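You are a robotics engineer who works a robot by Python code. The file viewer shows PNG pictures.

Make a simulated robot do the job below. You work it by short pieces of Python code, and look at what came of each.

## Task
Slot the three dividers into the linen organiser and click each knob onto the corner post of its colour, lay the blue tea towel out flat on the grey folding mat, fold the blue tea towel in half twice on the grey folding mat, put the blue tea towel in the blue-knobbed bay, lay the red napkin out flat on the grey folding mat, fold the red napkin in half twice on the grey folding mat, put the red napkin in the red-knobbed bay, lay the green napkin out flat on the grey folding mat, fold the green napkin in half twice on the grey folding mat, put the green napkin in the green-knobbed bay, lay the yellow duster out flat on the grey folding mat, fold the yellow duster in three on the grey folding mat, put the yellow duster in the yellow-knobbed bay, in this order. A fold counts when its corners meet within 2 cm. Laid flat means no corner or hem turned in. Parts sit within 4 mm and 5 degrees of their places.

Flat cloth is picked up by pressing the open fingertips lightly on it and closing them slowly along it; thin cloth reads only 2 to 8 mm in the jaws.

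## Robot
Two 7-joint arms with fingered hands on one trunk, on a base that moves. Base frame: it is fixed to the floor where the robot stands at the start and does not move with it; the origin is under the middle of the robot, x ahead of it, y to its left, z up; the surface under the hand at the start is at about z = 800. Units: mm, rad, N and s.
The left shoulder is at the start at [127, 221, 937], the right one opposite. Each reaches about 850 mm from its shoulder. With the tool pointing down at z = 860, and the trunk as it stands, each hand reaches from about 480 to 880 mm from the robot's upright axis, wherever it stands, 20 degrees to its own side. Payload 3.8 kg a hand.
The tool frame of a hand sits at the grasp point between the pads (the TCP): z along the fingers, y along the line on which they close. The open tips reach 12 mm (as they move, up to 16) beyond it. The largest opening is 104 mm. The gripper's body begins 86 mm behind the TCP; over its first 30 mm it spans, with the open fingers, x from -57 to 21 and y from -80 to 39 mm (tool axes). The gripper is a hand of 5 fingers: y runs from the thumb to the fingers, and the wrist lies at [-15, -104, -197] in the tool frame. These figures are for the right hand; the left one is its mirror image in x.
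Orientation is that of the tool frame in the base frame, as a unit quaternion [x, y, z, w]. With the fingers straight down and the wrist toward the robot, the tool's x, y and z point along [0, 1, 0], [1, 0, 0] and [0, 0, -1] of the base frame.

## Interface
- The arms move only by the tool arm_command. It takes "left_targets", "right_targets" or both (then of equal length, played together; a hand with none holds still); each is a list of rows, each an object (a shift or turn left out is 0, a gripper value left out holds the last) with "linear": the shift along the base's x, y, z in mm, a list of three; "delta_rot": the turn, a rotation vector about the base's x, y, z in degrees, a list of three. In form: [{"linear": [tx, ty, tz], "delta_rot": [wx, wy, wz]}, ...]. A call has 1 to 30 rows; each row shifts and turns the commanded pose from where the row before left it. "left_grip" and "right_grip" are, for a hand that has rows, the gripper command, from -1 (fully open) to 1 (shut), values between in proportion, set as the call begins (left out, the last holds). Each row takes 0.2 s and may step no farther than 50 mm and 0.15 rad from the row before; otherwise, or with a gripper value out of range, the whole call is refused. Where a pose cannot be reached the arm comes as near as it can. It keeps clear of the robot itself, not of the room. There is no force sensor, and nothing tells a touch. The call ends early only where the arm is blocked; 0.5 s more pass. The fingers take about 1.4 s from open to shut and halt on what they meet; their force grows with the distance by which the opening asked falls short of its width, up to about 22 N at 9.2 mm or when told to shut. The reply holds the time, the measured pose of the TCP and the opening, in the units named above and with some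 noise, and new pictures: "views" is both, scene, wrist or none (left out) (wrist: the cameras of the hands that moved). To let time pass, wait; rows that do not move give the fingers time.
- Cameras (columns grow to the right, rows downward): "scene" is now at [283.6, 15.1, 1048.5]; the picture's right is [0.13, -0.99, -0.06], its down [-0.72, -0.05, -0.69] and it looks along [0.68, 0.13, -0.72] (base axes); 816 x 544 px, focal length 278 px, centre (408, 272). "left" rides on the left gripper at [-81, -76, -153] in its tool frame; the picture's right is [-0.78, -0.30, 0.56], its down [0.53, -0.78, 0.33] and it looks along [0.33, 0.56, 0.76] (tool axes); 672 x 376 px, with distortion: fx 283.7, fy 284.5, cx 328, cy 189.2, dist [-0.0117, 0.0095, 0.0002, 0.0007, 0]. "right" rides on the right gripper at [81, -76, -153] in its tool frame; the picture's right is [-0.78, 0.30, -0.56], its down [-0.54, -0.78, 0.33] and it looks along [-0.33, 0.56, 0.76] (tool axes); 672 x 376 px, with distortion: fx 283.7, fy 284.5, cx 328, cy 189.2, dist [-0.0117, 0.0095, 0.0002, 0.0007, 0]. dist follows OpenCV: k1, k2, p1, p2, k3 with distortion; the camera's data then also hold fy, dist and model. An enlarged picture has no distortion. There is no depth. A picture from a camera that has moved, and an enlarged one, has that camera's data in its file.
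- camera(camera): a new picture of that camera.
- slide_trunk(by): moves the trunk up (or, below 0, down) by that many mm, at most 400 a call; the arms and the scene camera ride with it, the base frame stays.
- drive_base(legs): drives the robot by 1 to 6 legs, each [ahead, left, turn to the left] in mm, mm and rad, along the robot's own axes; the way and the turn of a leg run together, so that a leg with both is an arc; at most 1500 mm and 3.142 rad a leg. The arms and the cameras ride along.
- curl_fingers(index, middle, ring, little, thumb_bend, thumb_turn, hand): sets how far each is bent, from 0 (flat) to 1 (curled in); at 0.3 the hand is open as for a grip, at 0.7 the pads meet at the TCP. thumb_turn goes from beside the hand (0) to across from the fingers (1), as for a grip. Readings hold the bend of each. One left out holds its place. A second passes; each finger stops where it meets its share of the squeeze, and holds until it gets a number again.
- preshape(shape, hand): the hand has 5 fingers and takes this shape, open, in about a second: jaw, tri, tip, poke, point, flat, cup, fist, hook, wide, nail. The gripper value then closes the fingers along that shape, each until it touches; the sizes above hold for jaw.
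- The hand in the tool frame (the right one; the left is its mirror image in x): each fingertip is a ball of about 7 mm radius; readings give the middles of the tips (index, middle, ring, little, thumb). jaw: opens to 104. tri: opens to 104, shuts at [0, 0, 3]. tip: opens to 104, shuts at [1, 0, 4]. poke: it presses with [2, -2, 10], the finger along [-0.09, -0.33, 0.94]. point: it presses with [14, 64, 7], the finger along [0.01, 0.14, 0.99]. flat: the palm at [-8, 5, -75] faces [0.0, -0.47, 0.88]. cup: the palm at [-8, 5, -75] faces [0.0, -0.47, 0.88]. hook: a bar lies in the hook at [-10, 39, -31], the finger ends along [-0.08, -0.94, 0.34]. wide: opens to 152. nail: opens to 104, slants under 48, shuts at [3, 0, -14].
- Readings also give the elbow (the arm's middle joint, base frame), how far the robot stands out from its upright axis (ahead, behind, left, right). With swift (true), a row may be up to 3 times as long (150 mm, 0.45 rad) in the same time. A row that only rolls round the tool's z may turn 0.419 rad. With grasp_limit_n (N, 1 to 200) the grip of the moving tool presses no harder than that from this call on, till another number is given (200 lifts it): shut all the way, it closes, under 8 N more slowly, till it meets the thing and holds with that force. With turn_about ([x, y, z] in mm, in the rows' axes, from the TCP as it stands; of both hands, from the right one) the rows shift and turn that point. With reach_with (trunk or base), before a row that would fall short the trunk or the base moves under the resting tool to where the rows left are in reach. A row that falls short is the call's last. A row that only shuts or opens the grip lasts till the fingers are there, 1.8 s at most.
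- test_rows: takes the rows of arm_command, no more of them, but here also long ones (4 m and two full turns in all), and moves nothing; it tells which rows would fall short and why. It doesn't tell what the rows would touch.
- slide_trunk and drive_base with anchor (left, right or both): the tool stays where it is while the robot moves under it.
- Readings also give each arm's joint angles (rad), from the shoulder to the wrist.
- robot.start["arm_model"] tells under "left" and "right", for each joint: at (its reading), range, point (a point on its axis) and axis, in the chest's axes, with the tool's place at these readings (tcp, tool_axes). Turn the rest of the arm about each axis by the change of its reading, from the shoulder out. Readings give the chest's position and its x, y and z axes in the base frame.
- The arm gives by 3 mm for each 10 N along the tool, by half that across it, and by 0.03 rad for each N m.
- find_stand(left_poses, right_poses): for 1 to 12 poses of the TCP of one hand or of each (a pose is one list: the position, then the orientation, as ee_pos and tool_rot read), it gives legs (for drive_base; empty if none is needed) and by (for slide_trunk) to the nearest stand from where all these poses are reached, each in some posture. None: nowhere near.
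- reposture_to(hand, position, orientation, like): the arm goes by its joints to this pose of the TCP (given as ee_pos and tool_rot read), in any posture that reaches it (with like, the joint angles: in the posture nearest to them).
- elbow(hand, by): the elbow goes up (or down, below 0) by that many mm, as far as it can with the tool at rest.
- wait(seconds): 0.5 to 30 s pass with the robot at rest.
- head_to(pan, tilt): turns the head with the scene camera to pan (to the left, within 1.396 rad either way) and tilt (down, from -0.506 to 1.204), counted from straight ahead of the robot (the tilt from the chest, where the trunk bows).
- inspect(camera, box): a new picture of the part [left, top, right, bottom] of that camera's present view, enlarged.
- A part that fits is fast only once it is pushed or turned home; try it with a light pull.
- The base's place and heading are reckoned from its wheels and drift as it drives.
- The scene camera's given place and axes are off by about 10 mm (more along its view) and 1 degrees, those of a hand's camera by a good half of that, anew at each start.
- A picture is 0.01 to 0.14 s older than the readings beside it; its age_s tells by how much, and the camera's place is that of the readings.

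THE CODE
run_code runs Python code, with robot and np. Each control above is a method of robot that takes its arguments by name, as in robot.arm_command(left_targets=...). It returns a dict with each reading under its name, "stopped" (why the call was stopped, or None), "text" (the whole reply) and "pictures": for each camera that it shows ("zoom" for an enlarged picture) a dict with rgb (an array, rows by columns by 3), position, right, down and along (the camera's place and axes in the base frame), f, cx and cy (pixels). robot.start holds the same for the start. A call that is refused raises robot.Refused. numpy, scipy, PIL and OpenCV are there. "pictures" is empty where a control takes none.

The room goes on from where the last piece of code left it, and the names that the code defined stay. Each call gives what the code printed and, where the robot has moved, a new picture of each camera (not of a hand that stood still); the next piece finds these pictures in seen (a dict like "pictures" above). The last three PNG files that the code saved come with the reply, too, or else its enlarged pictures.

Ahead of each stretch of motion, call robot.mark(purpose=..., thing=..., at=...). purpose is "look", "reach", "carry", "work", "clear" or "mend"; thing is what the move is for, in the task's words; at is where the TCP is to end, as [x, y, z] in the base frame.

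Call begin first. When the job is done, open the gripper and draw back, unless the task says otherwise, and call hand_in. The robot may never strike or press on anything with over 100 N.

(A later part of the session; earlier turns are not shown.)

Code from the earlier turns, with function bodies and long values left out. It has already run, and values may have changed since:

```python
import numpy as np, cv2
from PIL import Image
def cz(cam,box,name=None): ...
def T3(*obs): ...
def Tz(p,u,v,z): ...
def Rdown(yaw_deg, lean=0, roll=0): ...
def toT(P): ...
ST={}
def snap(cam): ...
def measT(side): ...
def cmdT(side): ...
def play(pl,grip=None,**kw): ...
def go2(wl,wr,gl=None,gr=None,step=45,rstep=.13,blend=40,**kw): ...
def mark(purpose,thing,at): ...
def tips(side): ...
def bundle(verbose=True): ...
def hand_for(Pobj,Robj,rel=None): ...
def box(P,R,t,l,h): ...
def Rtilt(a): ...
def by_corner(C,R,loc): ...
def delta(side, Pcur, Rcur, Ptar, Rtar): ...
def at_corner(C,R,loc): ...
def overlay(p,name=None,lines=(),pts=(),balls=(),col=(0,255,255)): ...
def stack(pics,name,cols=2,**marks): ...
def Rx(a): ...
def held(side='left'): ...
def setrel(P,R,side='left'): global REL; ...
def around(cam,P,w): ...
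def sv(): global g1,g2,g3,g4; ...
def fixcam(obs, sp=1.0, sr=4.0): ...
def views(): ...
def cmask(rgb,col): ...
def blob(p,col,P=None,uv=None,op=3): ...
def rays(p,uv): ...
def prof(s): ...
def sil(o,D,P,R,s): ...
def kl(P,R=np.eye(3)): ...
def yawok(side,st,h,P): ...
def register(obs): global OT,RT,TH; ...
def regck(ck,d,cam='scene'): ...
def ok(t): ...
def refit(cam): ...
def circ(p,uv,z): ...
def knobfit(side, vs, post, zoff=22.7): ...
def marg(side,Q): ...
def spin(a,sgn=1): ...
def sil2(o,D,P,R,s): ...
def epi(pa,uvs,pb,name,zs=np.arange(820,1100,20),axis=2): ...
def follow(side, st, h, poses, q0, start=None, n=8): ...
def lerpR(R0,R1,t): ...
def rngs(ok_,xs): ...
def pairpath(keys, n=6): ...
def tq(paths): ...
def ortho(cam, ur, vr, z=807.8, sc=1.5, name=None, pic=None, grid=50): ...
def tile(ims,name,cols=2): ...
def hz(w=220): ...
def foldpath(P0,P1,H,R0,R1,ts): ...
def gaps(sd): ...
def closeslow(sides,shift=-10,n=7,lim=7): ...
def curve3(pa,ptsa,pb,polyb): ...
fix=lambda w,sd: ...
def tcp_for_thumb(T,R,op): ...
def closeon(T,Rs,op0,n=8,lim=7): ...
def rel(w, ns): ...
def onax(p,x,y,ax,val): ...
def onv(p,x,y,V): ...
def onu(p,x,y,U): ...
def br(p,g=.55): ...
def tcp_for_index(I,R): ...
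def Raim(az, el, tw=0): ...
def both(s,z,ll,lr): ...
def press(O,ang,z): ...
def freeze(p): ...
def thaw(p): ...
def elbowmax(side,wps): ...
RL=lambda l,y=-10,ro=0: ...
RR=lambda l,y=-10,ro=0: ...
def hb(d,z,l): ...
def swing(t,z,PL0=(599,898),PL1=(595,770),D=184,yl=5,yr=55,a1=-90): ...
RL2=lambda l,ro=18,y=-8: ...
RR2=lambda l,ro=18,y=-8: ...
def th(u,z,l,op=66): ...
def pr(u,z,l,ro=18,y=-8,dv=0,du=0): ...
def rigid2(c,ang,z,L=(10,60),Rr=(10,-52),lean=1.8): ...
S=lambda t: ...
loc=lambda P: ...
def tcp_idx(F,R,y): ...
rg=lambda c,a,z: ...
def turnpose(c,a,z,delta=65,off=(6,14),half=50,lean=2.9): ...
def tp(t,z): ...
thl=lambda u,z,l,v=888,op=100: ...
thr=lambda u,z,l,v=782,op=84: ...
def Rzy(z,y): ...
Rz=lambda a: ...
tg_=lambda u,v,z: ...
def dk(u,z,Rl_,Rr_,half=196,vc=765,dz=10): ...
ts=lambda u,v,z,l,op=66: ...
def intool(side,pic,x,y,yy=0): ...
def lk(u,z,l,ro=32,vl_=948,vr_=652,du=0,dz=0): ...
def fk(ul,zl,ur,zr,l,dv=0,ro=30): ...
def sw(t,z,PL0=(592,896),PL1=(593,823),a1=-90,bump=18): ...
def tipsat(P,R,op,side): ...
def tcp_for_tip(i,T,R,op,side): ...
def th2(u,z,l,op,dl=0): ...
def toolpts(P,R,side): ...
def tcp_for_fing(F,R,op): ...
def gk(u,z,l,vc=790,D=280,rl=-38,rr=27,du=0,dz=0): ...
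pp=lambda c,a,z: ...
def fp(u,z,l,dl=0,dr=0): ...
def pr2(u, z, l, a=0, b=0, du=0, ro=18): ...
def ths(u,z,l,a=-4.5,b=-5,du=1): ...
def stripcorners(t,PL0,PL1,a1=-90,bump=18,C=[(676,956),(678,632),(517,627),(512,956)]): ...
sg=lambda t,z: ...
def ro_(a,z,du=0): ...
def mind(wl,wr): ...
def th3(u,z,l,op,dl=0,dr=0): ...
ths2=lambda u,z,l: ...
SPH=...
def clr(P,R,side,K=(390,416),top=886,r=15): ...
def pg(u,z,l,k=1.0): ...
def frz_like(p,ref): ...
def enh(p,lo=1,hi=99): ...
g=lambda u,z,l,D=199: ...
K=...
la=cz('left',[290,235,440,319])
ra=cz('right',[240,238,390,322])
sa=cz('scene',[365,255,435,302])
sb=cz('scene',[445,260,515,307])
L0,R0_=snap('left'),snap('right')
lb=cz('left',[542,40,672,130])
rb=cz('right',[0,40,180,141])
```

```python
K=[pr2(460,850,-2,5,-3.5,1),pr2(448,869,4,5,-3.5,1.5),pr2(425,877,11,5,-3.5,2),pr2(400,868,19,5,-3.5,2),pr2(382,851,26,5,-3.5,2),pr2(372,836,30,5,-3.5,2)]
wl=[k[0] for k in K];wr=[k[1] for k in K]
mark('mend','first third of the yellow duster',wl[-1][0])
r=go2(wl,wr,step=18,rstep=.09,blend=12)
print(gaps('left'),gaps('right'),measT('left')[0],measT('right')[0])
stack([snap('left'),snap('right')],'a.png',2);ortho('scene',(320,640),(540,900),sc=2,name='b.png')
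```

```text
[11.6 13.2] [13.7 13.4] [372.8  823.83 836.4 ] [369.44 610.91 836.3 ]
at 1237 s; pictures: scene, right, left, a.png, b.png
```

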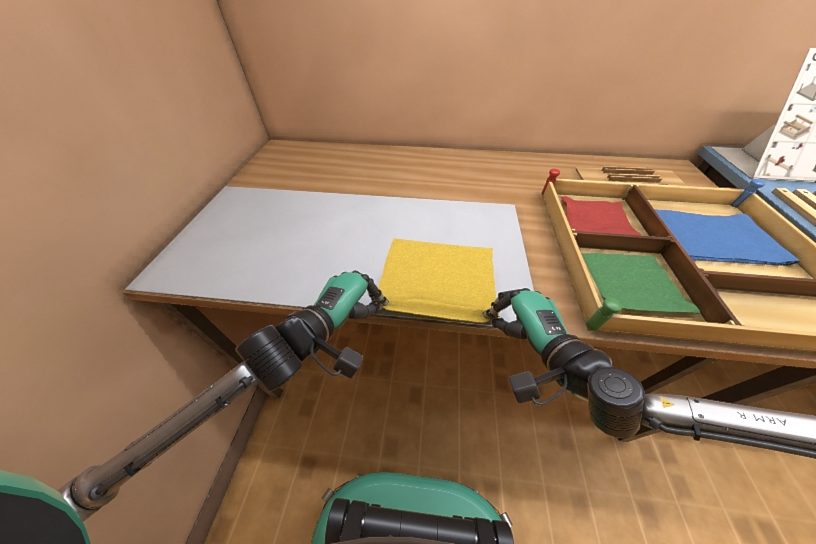

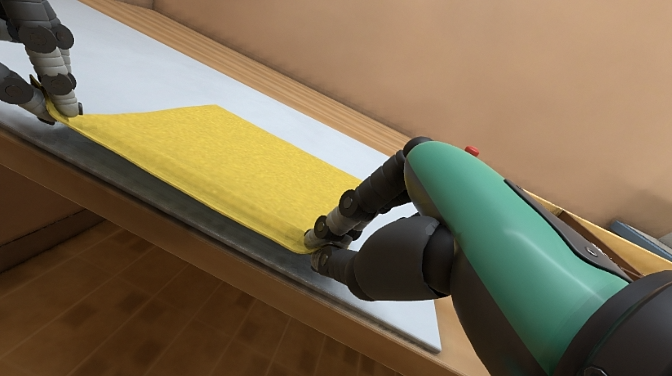

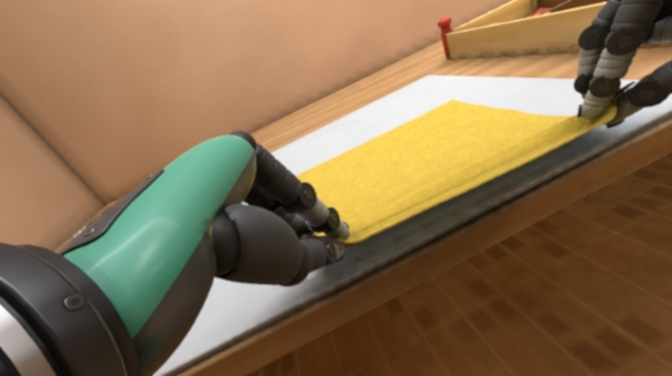

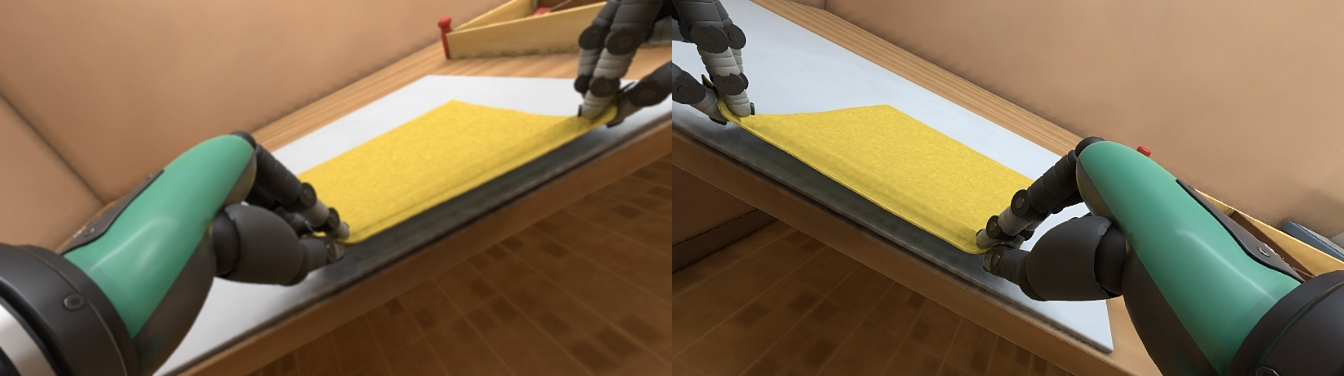

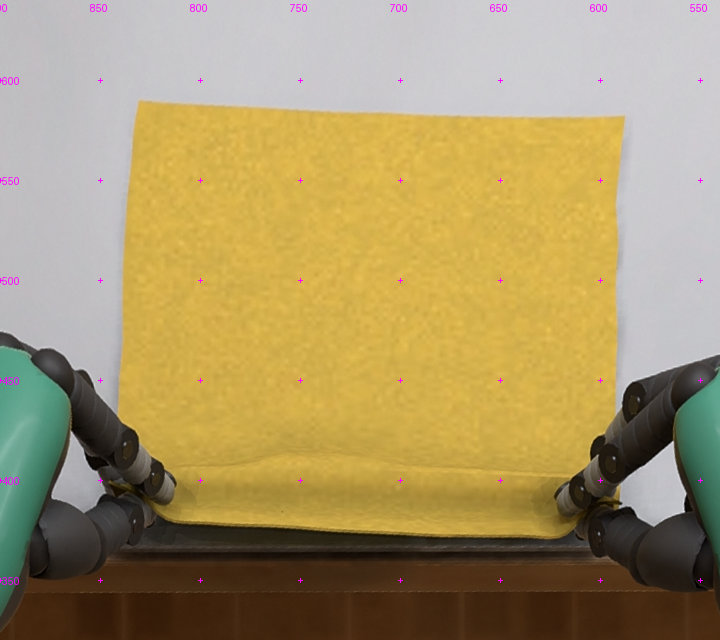

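```python
K=[pr2(385,844,22,4.5,-4,2),pr2(402,856,12,4,-4.5,2.5),pr2(425,859,0,3.5,-5,3),pr2(444,851,-12,3,-5.5,3),pr2(456,839,-23,3,-5.5,3.5),pr2(463.5,828,-30,3,-5.5,3.5)]
wl=[k[0] for k in K];wr=[k[1] for k in K];print(tq({'left':wl,'right':wr}),min(mind(wl,wr)))
print(SPH)
for sd,w in (('left',wl),('right',wr)):
    P,R=w[-1];sx=-1 if sd=='right' else 1
    print(tipsat(P,R,0,sd),[round((P+R@(np.array(c,float)*[sx,1,1]))[2]-rad) for c,rad in SPH])
print(np.round(ST['left_fingertips']))
```

```text
every row is in reach (148, 'cam', 'cam')
[((0, -45, -55), 20), ((0, -48, -80), 22), ((0, -38, -28), 13), ((20, -20, -100), 36), ((35, -10, -80), 25), ((45, 5, -45), 14), ((45, 30, -50), 13), ((15, -60, -150), 42), ((15, -104, -197), 50)]
[[471.6 813.7 823.6]
 [470.7 829.8 818.3]
 [459.2 821.3 829.5]] [876, 896, 857, 879, 865, 837, 829, 936, 988]
[[464.6 615.8 823.6]
 [463.7 599.7 818.3]
 [452.2 608.2 829.5]] [876, 896, 857, 879, 865, 837, 829, 936, 988]
[[ -9.   1.   4.]
 [ 12.  -2.   3.]
 [ 25.  -4. -66.]
 [ 37.  -5. -71.]
 [  0.  -6.   4.]]
at 1237 s; pictures: scene
```

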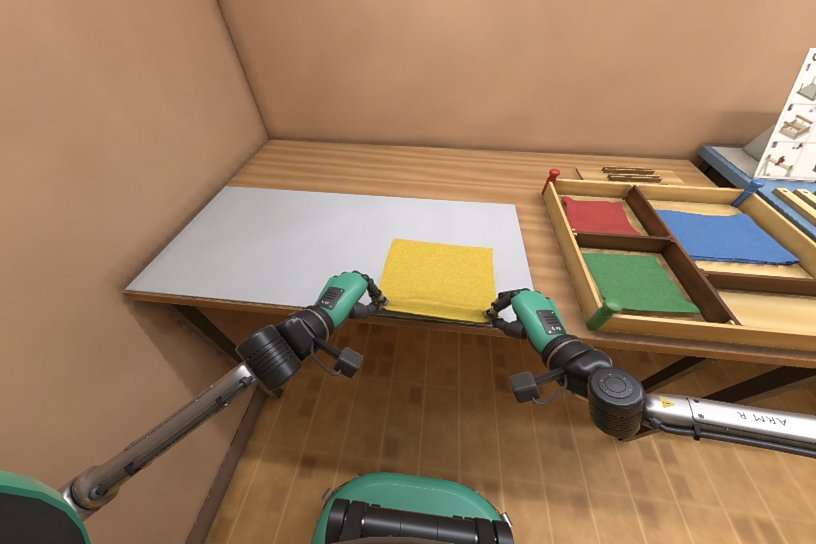

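```python
mark('work','first third of the yellow duster',wl[-1][0])
r=go2(wl,wr,step=16,rstep=.10,blend=12)
print(gaps('left'),gaps('right'),measT('left')[0],measT('right')[0])
la=cz('left',[250,190,480,319]);ra=cz('right',[190,190,420,319]);stack([la,ra],'a.png',2)
sa=cz('scene',[365,255,435,302]);sb=cz('scene',[445,260,515,307]);stack([sa,sb],'b.png',2)
ortho('scene',(380,620),(560,880),sc=2.5,name='c.png')
```

```text
[11.5 13.2] [13.8 12.9] [467.69 822.13 829.9 ] [459.32 610.15 827.4 ]
at 1240 s; pictures: scene, right, left, a.png, b.png, c.png
```

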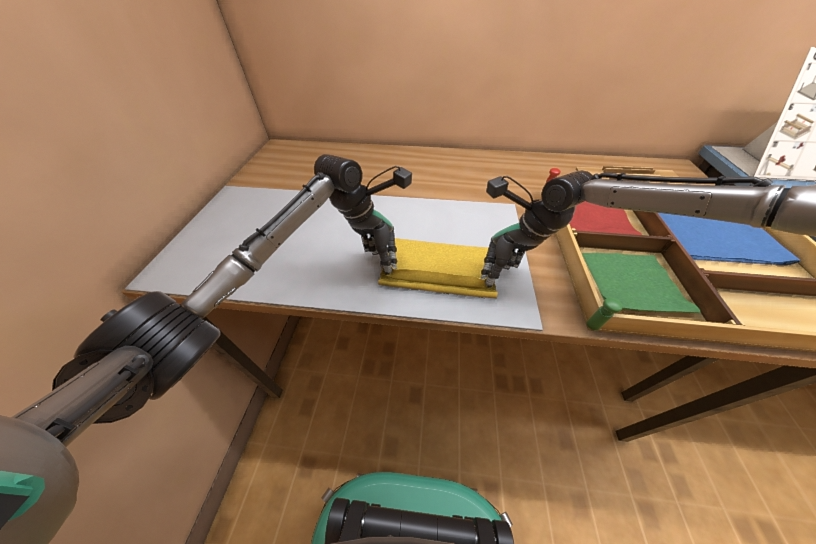

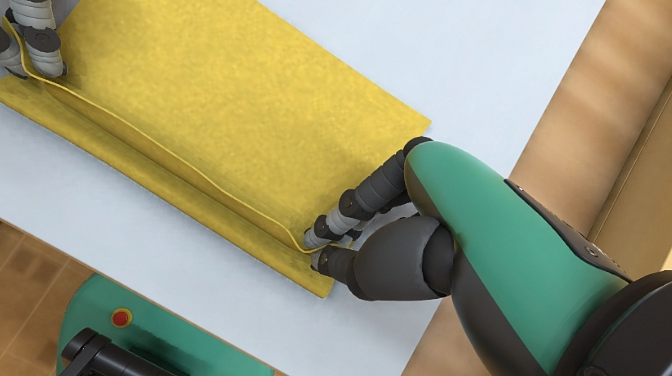

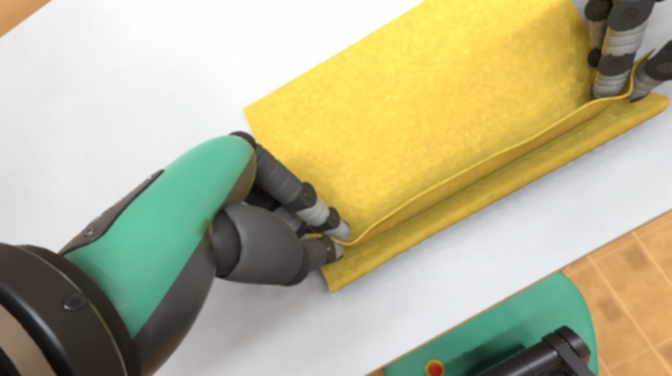

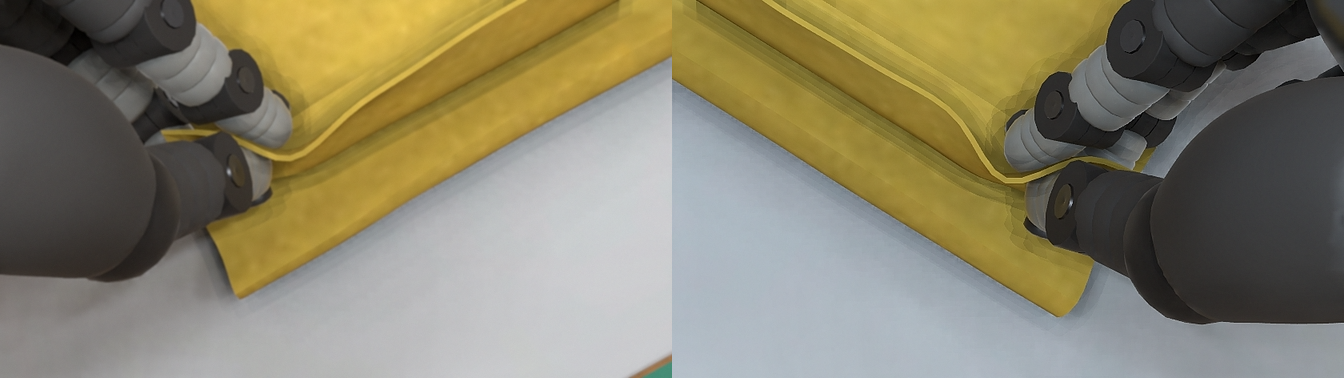

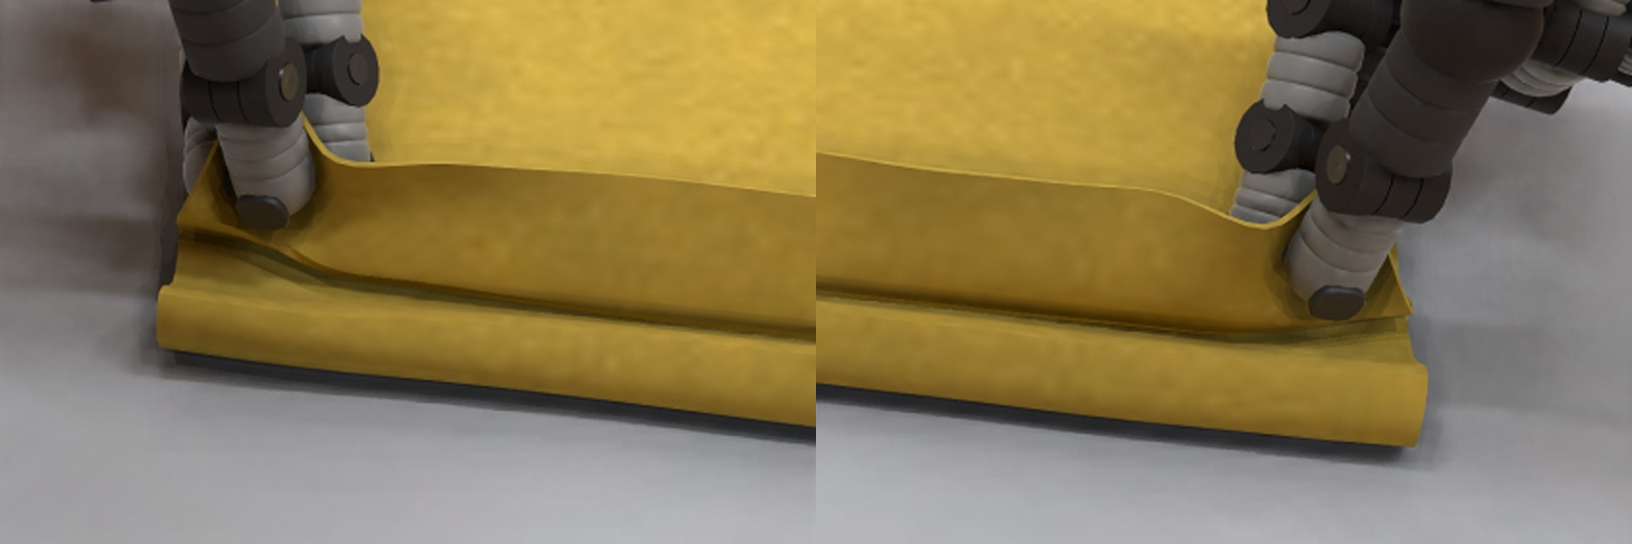

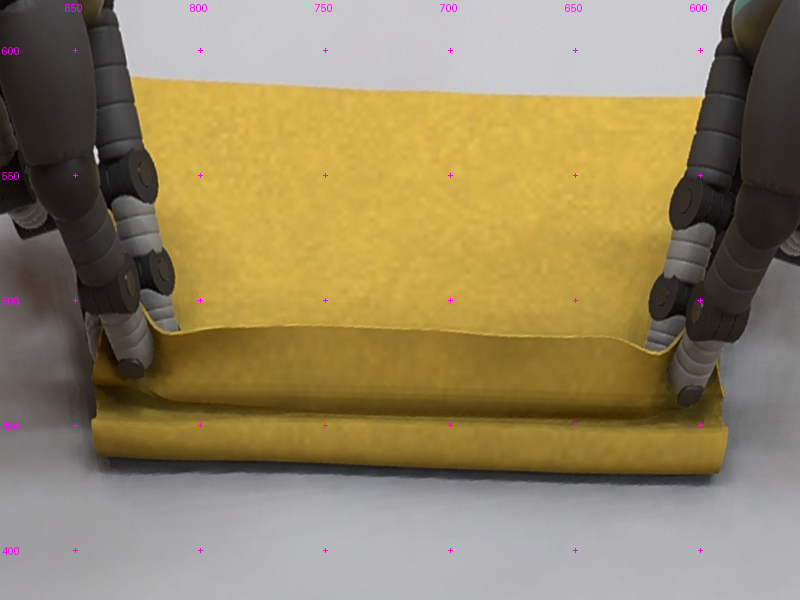

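```python
L0,R0_=snap('left'),snap('right')
print('ridge L',T3((la,239,297),(sa,159,345)),T3((la,239,297),(sa,157,320)));print('ridge R',T3((ra,388,317),(sb,600,443)),T3((ra,388,317),(sb,608,410)))
print('far',Tz(L0,244,110,807.8),Tz(R0_,431,122,807.8))
print('corners',T3((la,163,130),(R0_,3,17)),T3((L0,655,50),(ra,466,170)))
hem=curve3(sa,[(450,165),(600,175),(800,195)],la,[(300,155),(360,100),(440,50),(520,0)])
hem=curve3(sb,[(10,152),(200,178),(340,190)],R0_,[(90,100),(150,143),(220,188),(280,228)])
print('loop top',T3((sa,163,287),(la,222,255)),T3((sb,607,366),(ra,410,285)))
```

```text
ridge L (array([433.53, 839.89, 814.45]), [0.2, 0.2]) (array([434.8 , 839.25, 820.  ]), [0.6, 0.6])
ridge R (array([427.61, 593.34, 813.4 ]), [0.7, 0.7]) (array([429.35, 594.38, 820.69]), [0.1, 0.1])
far [586.28 828.97 807.8 ] [579.02 587.83 807.8 ]
corners (array([478.42, 828.64, 842.81]), [0.2, 0.2]) (array([467.22, 600.63, 838.19]), [0.7, 0.7])
(450, 165) [  0. 360. 100.] [462.3 789.3 838.4]
(600, 175) [  0. 470.  31.] [463.  761.8 838.5]
(800, 195) [ 11. 520.   0.] [464.5 736.5 831.2]
(10, 152) [  0. 197. 173.] [459.6 701.1 840.5]
(200, 178) [  0. 245. 205.] [458.1 667.7 839.9]
(340, 190) [  0. 280. 228.] [457.1 643.2 841.1]
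loop top (array([444.78, 839.37, 816.94]), [1.5, 1.5]) (array([438.22, 594.01, 821.75]), [0.1, 0.1])
at 1240 s; pictures: none, as the robot has not moved
```

```python
K=[pr2(469,827,-32,3,-5.5,3.5),pr2(474,826,-34,3,-5.5,3.5),pr2(477,825.5,-35,3,-5.5,3.5)]
K=[((a[0]+[0,0,-1],a[1]),b) for a,b in K]
wl=[k[0] for k in K];wr=[k[1] for k in K];print(tq({'left':wl,'right':wr}))
mark('work','first third of the yellow duster',wl[-1][0])
r=play({'left':wl,'right':wr})
print(gaps('left'),gaps('right'),measT('left')[0],measT('right')[0],np.round([toT(t) for t in tips('left')[[0,1,4]]],1),np.round([toT(t) for t in tips('right')[[0,1,4]]],1))
la=cz('left',[250,190,480,319]);ra=cz('right',[190,190,420,319]);stack([la,ra],'a.png',2)
sa=cz('scene',[365,255,435,302]);sb=cz('scene',[445,260,515,307]);stack([sa,sb],'b.png',2)
ortho('scene',(380,620),(560,880),sc=2.5,name='c.png')
```

```text
every row is in reach
[11.5 13.2] [13.8 12.9] [480.6  821.05 825.5 ] [474.18 609.89 826.  ] [[479.5 811.5 824.2]
 [477.8 831.9 819.4]
 [473.5 821.2 826. ]] [[472.4 621.7 824.4]
 [474.9 604.1 818.3]
 [466.4 609.4 826.5]]
at 1241 s; pictures: scene, right, left, a.png, b.png, c.png
```

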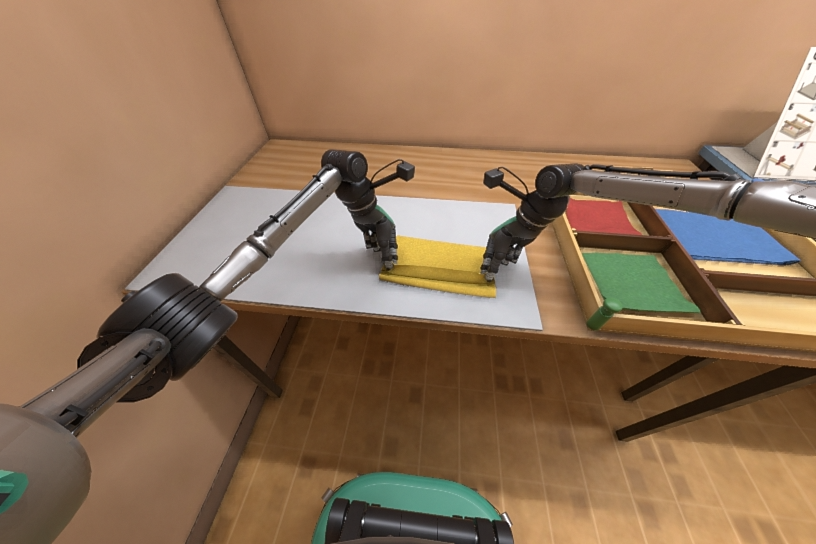

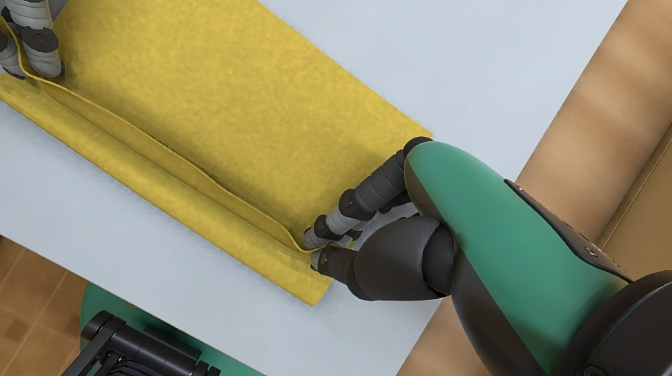

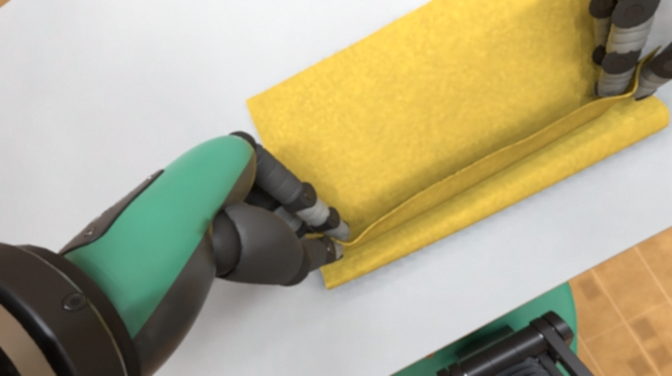

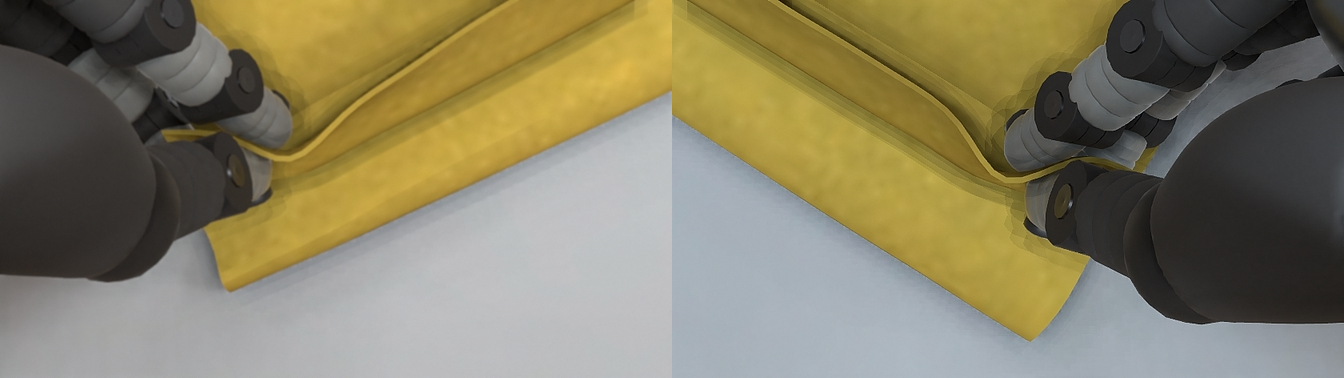

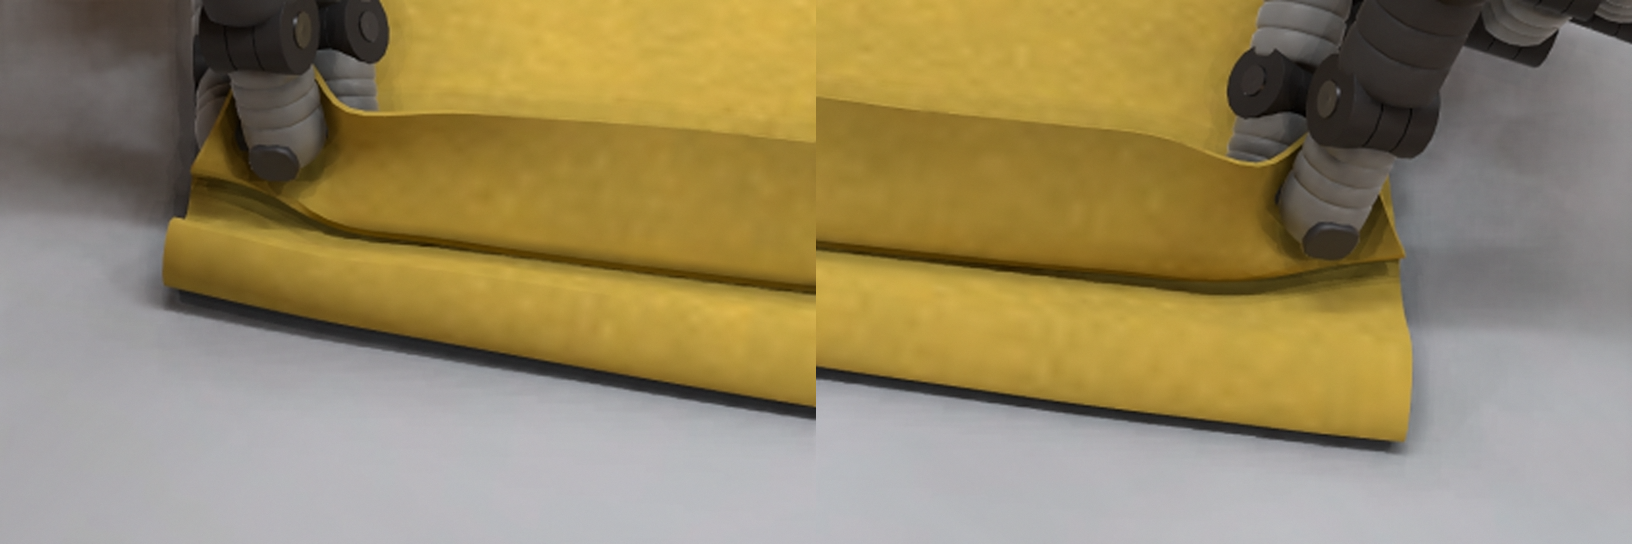

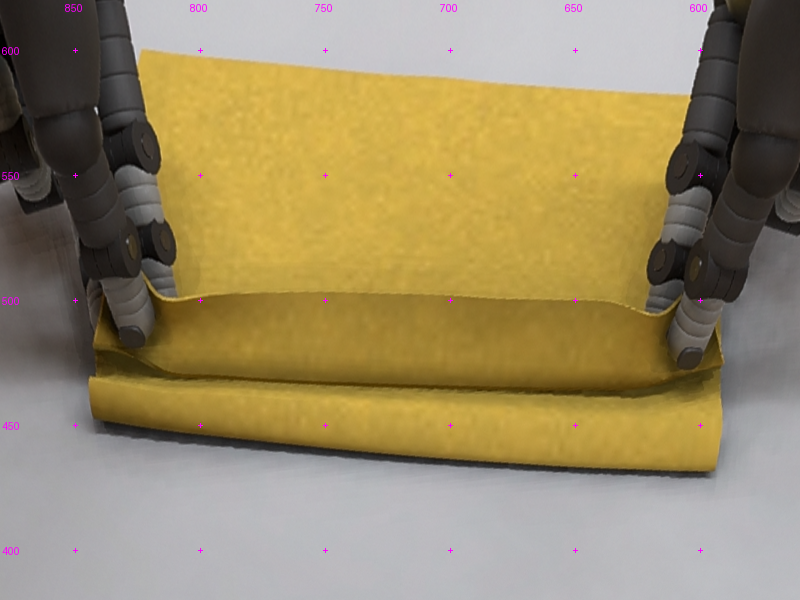

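```python
op=16
f=lambda u,z,l:ths(u,z,l,3,-4.6,3.5)
t0=(cmdT('left'),cmdT('right'))
K=[((t0[0][0]+[0,0,2.5],RL2(-27)),(t0[1][0]+[0,0,2.5],RR2(-27))),f(468,831,-19),f(469,829.5,-11),f(473,827,-3),f(480,826,4),f(488,824.5,9),f(496,822.5,13),f(503,820.5,16),f(508,819.5,17)]
wl=[k[0] for k in K];wr=[k[1] for k in K];print(tq({'left':wl,'right':wr}))
print([tipsat(*w,op,'left')[1,2] for w in wl])
mark('work','first third of the yellow duster',wl[-1][0])
r=play({'left':wl,'right':wr},{'left':op,'right':op},grasp_limit_n=200)
print(np.round([toT(t) for t in tips('left')[[0,1,4]]],1),np.round([toT(t) for t in tips('right')[[0,1,4]]],1))
stack([snap('left'),snap('right')],'a.png',2)
ortho('scene',(380,620),(560,880),sc=2.5,name='c.png')
```

```text
every row is in reach
[np.float64(813.8), np.float64(816.7), np.float64(819.1), np.float64(820.8), np.float64(823.5), np.float64(824.7), np.float64(824.8), np.float64(824.5), np.float64(824.0)]
[[538.5 808.7 830.9]
 [542.7 825.3 824.9]
 [511.5 822.1 820.1]] [[531.5 623.  829.3]
 [535.1 606.  824.4]
 [503.8 610.5 818.9]]
at 1244 s; pictures: scene, right, left, a.png, c.png
```

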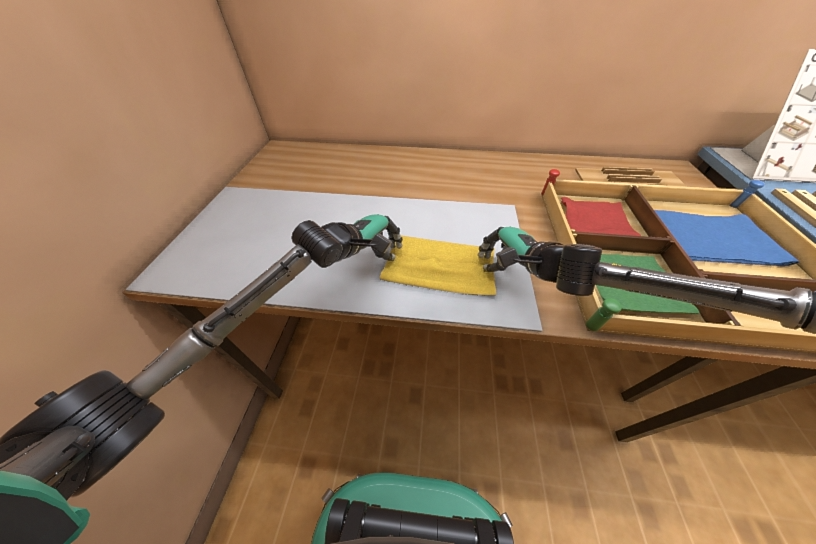

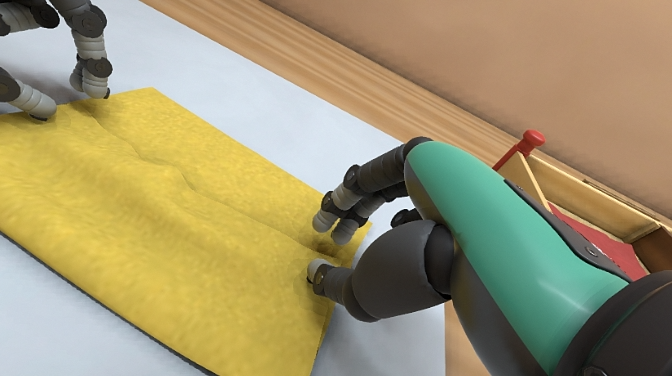

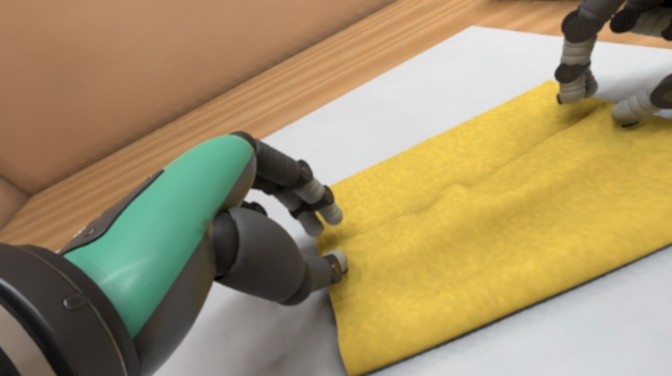

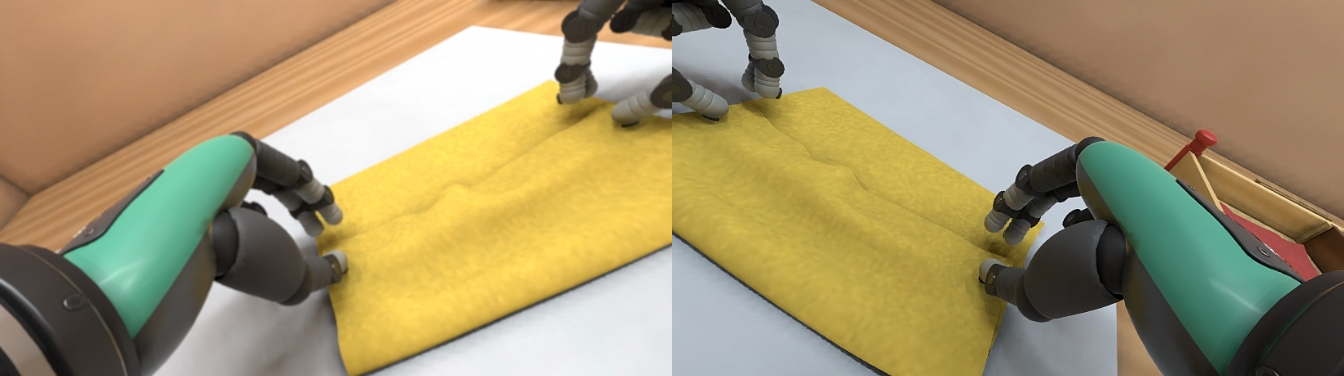

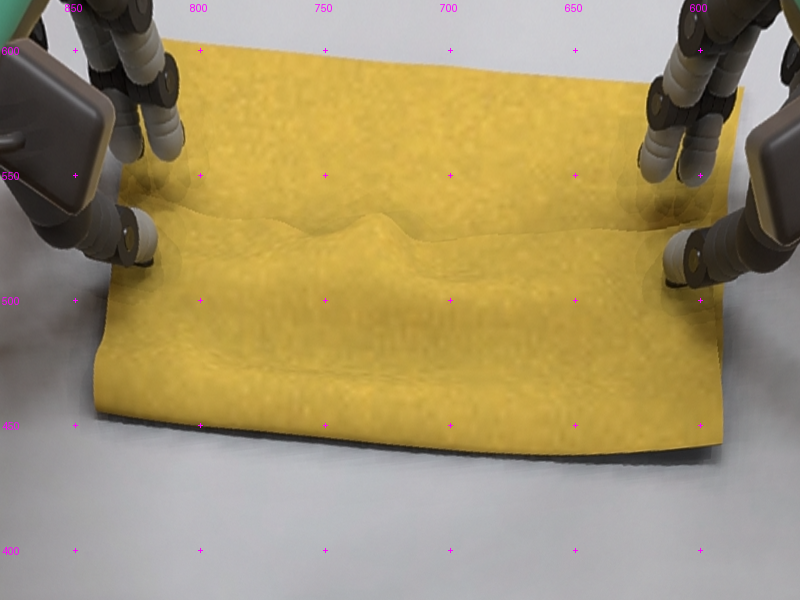

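```python
def spread(T,op,yaw,side,dz=0,lean=-0.6):
    R=Rdown(yaw,lean,-18 if side=='left' else 18);return tcp_for_thumb(np.array(T,float)+[0,0,dz],R,op),R
TL=[475,806,816.5];TR=[462,624,816.5];opl,opr=60,68
hl=spread(TL,opl,-7,'left',18);hr=spread(TR,opr,0,'right',18)
print(tipsat(*spread(TL,opl,-7,'left'),opl,'left'),tipsat(*spread(TR,opr,0,'right'),opr,'right'))
Pl,Rl=cmdT('left');Pr,Rr=cmdT('right')
wl=[(Pl+[1,0,14],RL2(12)),hl];wr=[(Pr+[1,0,14],RR2(12)),hr];print(tq({'left':wl,'right':wr}),min(mind(wl,wr)))
mark('mend','first third of the yellow duster',hl[0])
r=play({'left':wl[:1],'right':wr[:1]})
r=go2(wl[1:],wr[1:],gl=opl,gr=opr,step=12,rstep=.08)
print(np.round([toT(t) for t in tips('left')[[0,1,4]]],1),np.round([toT(t) for t in tips('right')[[0,1,4]]],1))
la=cz('left',[200,130,500,298]);ra=cz('right',[170,130,470,298]);stack([enh(la),enh(ra)],'a.png',2)
ortho('scene',(400,630),(560,880),sc=2.5,name='c.png')
```

```text
[[548.3 791.2 817.3]
 [550.1 806.9 811.1]
 [475.  806.  816.5]] [[544.5 629.8 817.2]
 [544.4 613.9 811. ]
 [462.  624.  816.5]]
every row is in reach (129, 'cam', 'cam')
[[549.1 789.4 835. ]
 [551.5 806.4 829.2]
 [475.2 806.9 833.8]] [[544.6 634.2 835.5]
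 [544.2 617.1 830.5]
 [462.1 625.3 834.5]]
at 1246 s; pictures: scene, right, left, a.png, c.png
```

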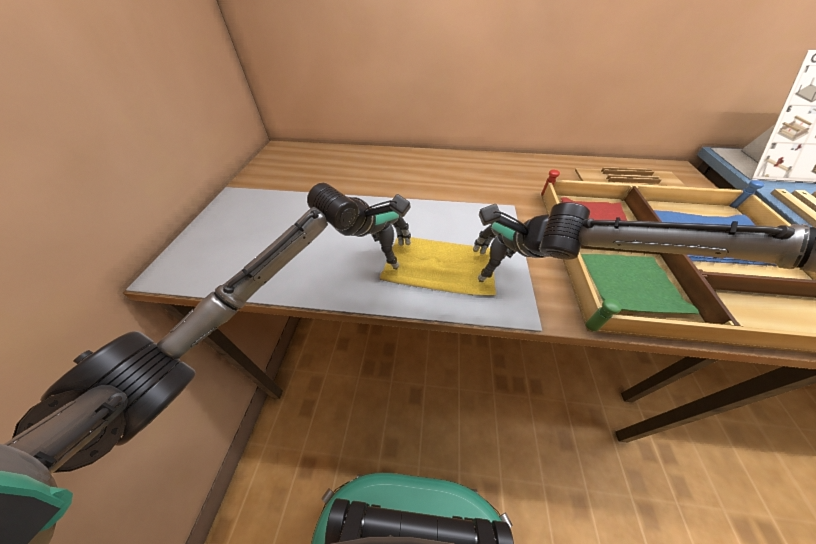

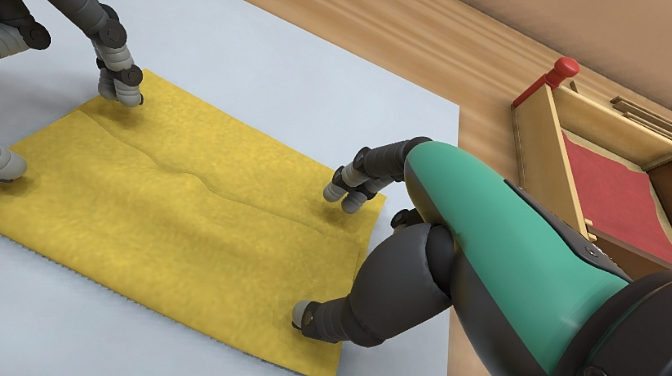

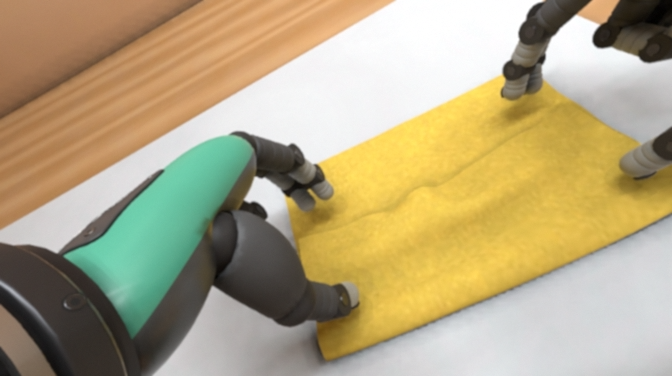

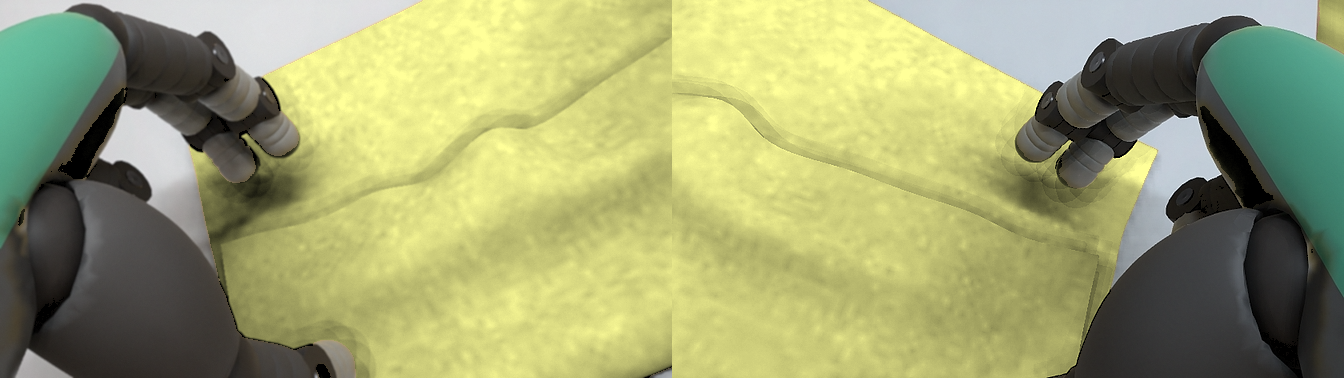

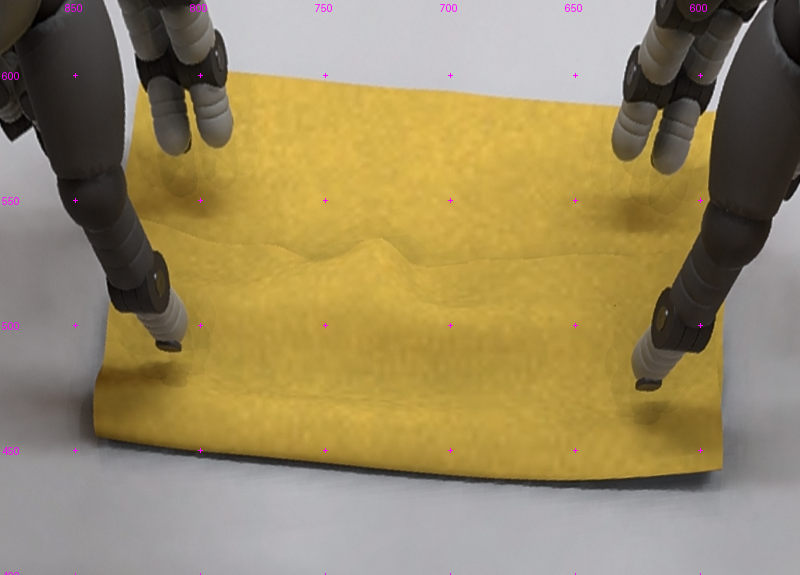

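```python
L0,R0_=snap('left'),snap('right');s0=snap('scene')
print('hem L',T3((la,223,242),(R0_,78,109)));print('hem R',T3((ra,425,255),(L0,563,104)))
print('far L',Tz(R0_,145,68,807.8),'far R',Tz(ra,485,150,807.8))
print('ridge L',T3((L0,325,360),(s0,380.5,279)),Tz(L0,325,360,815))
print('hem mid',[Tz(ra,*q,812).round() for q in [(330,228),(200,172),(100,135),(40,95)]])
```

```text
hem L (array([538.66, 826.6 , 811.39]), [0.4, 0.4])
hem R (array([528.89, 595.03, 808.58]), [0.6, 0.6])
far L [603.43 820.36 807.8 ] far R [582.14 581.36 807.8 ]
ridge L (array([452.72, 839.86, 814.77]), [0.7, 0.7]) [452.79 840.56 815.  ]
hem mid [array([522., 631., 812.]), array([523., 678., 812.]), array([521., 712., 812.]), array([526., 735., 812.])]
at 1246 s; pictures: none, as the robot has not moved
```

```python
TL=np.array([475,806,816.5]);TR=np.array([465,623,816.]);opl,opr=60,66
dl,dr=17,27
def sp(k,dz=0):
    a=spread(TL-k*dl*np.array([np.cos(np.radians(-5)),np.sin(np.radians(-5)),0]),opl+k*dl,-5,'left',dz)
    b=spread(TR-k*dr*np.array([np.cos(np.radians(4)),np.sin(np.radians(4)),0]),opr+k*dr,4,'right',dz)
    return a,b
mark('mend','first third of the yellow duster',sp(1)[0][0])
K=[sp(0,9),sp(0,3),sp(0,0)]
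r=play({'left':[k[0] for k in K],'right':[k[1] for k in K]},{'left':opl,'right':opr})
print(np.round([toT(t) for t in tips('left')[[1,4]]],1),np.round([toT(t) for t in tips('right')[[1,4]]],1))
o1=ortho('scene',(400,630),(560,880),sc=2.5)[0]
K=[sp(.25),sp(.5)]
r=play({'left':[k[0] for k in K],'right':[k[1] for k in K]},{'left':opl+.5*dl,'right':opr+.5*dr})
print(np.round([toT(t) for t in tips('left')[[1,4]]],1),np.round([toT(t) for t in tips('right')[[1,4]]],1))
o2=ortho('scene',(400,630),(560,880),sc=2.5)[0]
im=Image.new('RGB',(1600,575));im.paste(o1,(0,0));im.paste(o2,(800,0));im.save('c.png')
la=cz('left',[200,130,560,376]);ra=cz('right',[110,130,470,376]);stack([la,ra],'a.png',2)
```

```text
[[552.2 808.7 814.1]
 [476.  806.4 818.4]] [[546.3 621.  814.2]
 [464.  623.6 818.2]]
[[553.2 809.8 813.8]
 [467.9 808.1 818.1]] [[548.4 622.5 814.4]
 [451.6 623.6 817.6]]
at 1247 s; pictures: scene, right, left, c.png, a.png
```

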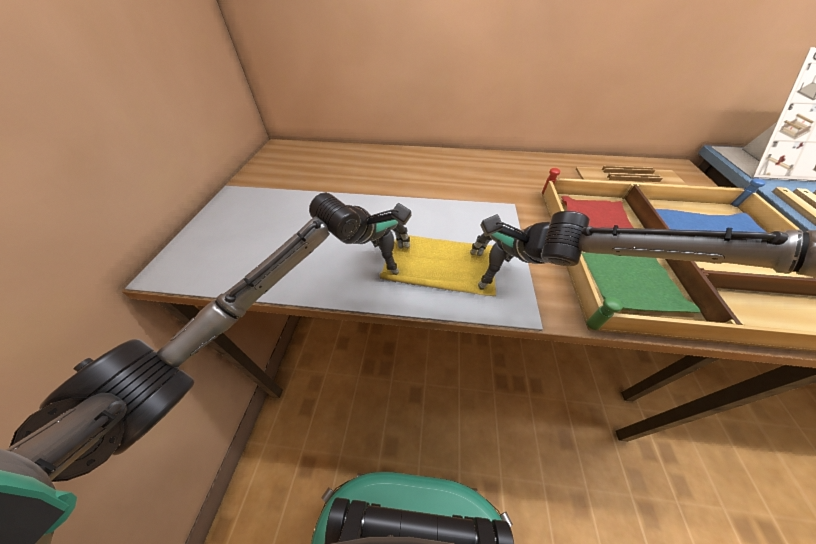

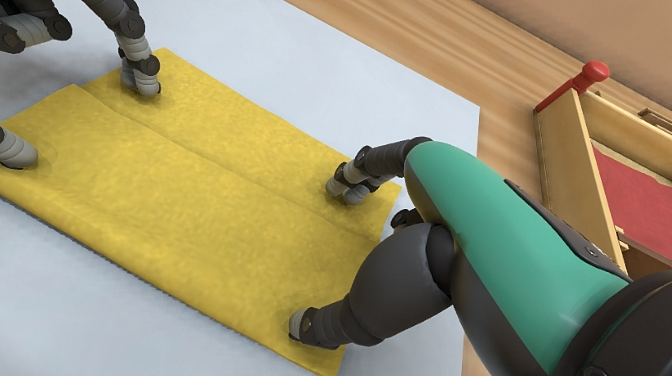

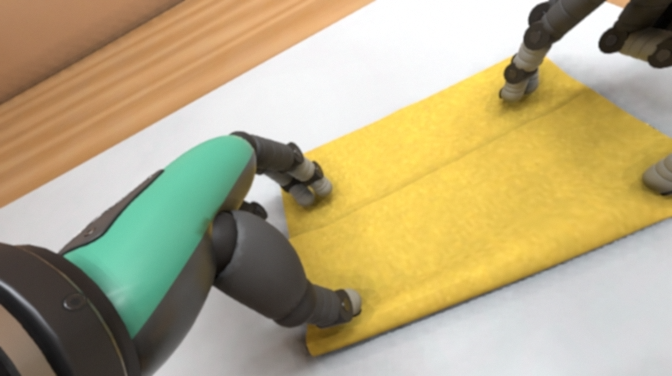

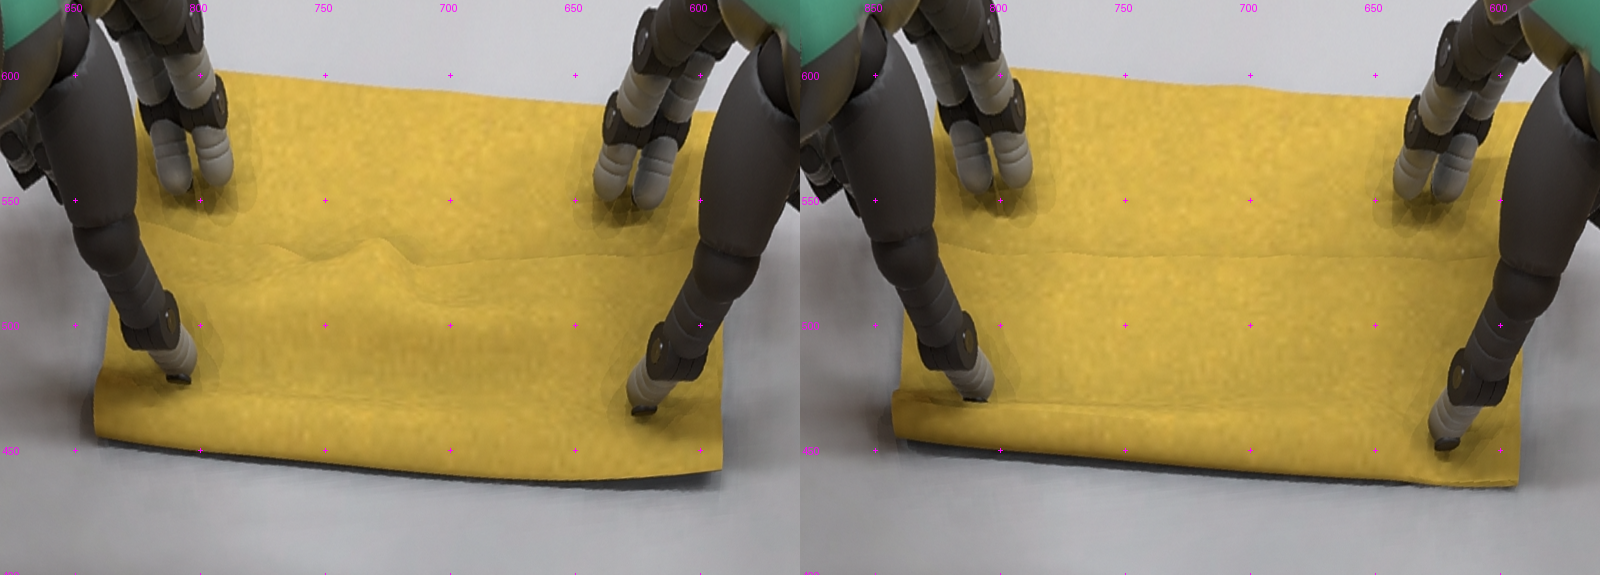

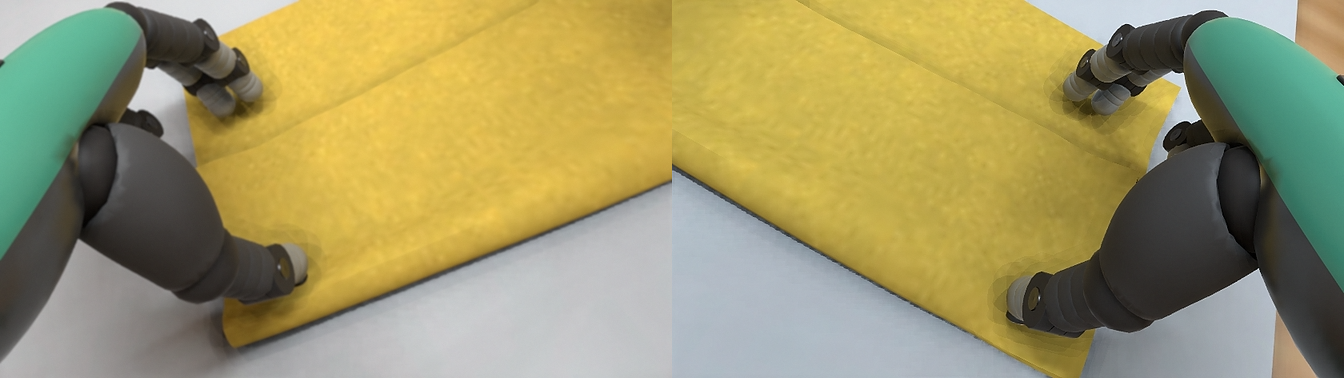

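```python
dl,dr=19,30
K=[sp(.75),sp(1)]
r=play({'left':[k[0] for k in K],'right':[k[1] for k in K]},{'left':opl+dl,'right':opr+dr})
print(np.round([toT(t) for t in tips('left')[[1,4]]],1),np.round([toT(t) for t in tips('right')[[1,4]]],1))
ortho('scene',(400,630),(560,880),sc=2.5,name='c.png')
la=cz('left',[200,130,560,376]);ra=cz('right',[110,130,470,376]);stack([la,ra],'a.png',2)
```

```text
[[555.  807.5 815.4]
 [456.9 809.5 818.1]] [[552.  621.4 814.3]
 [433.6 621.6 818.2]]
at 1248 s; pictures: scene, right, left, c.png, a.png
```

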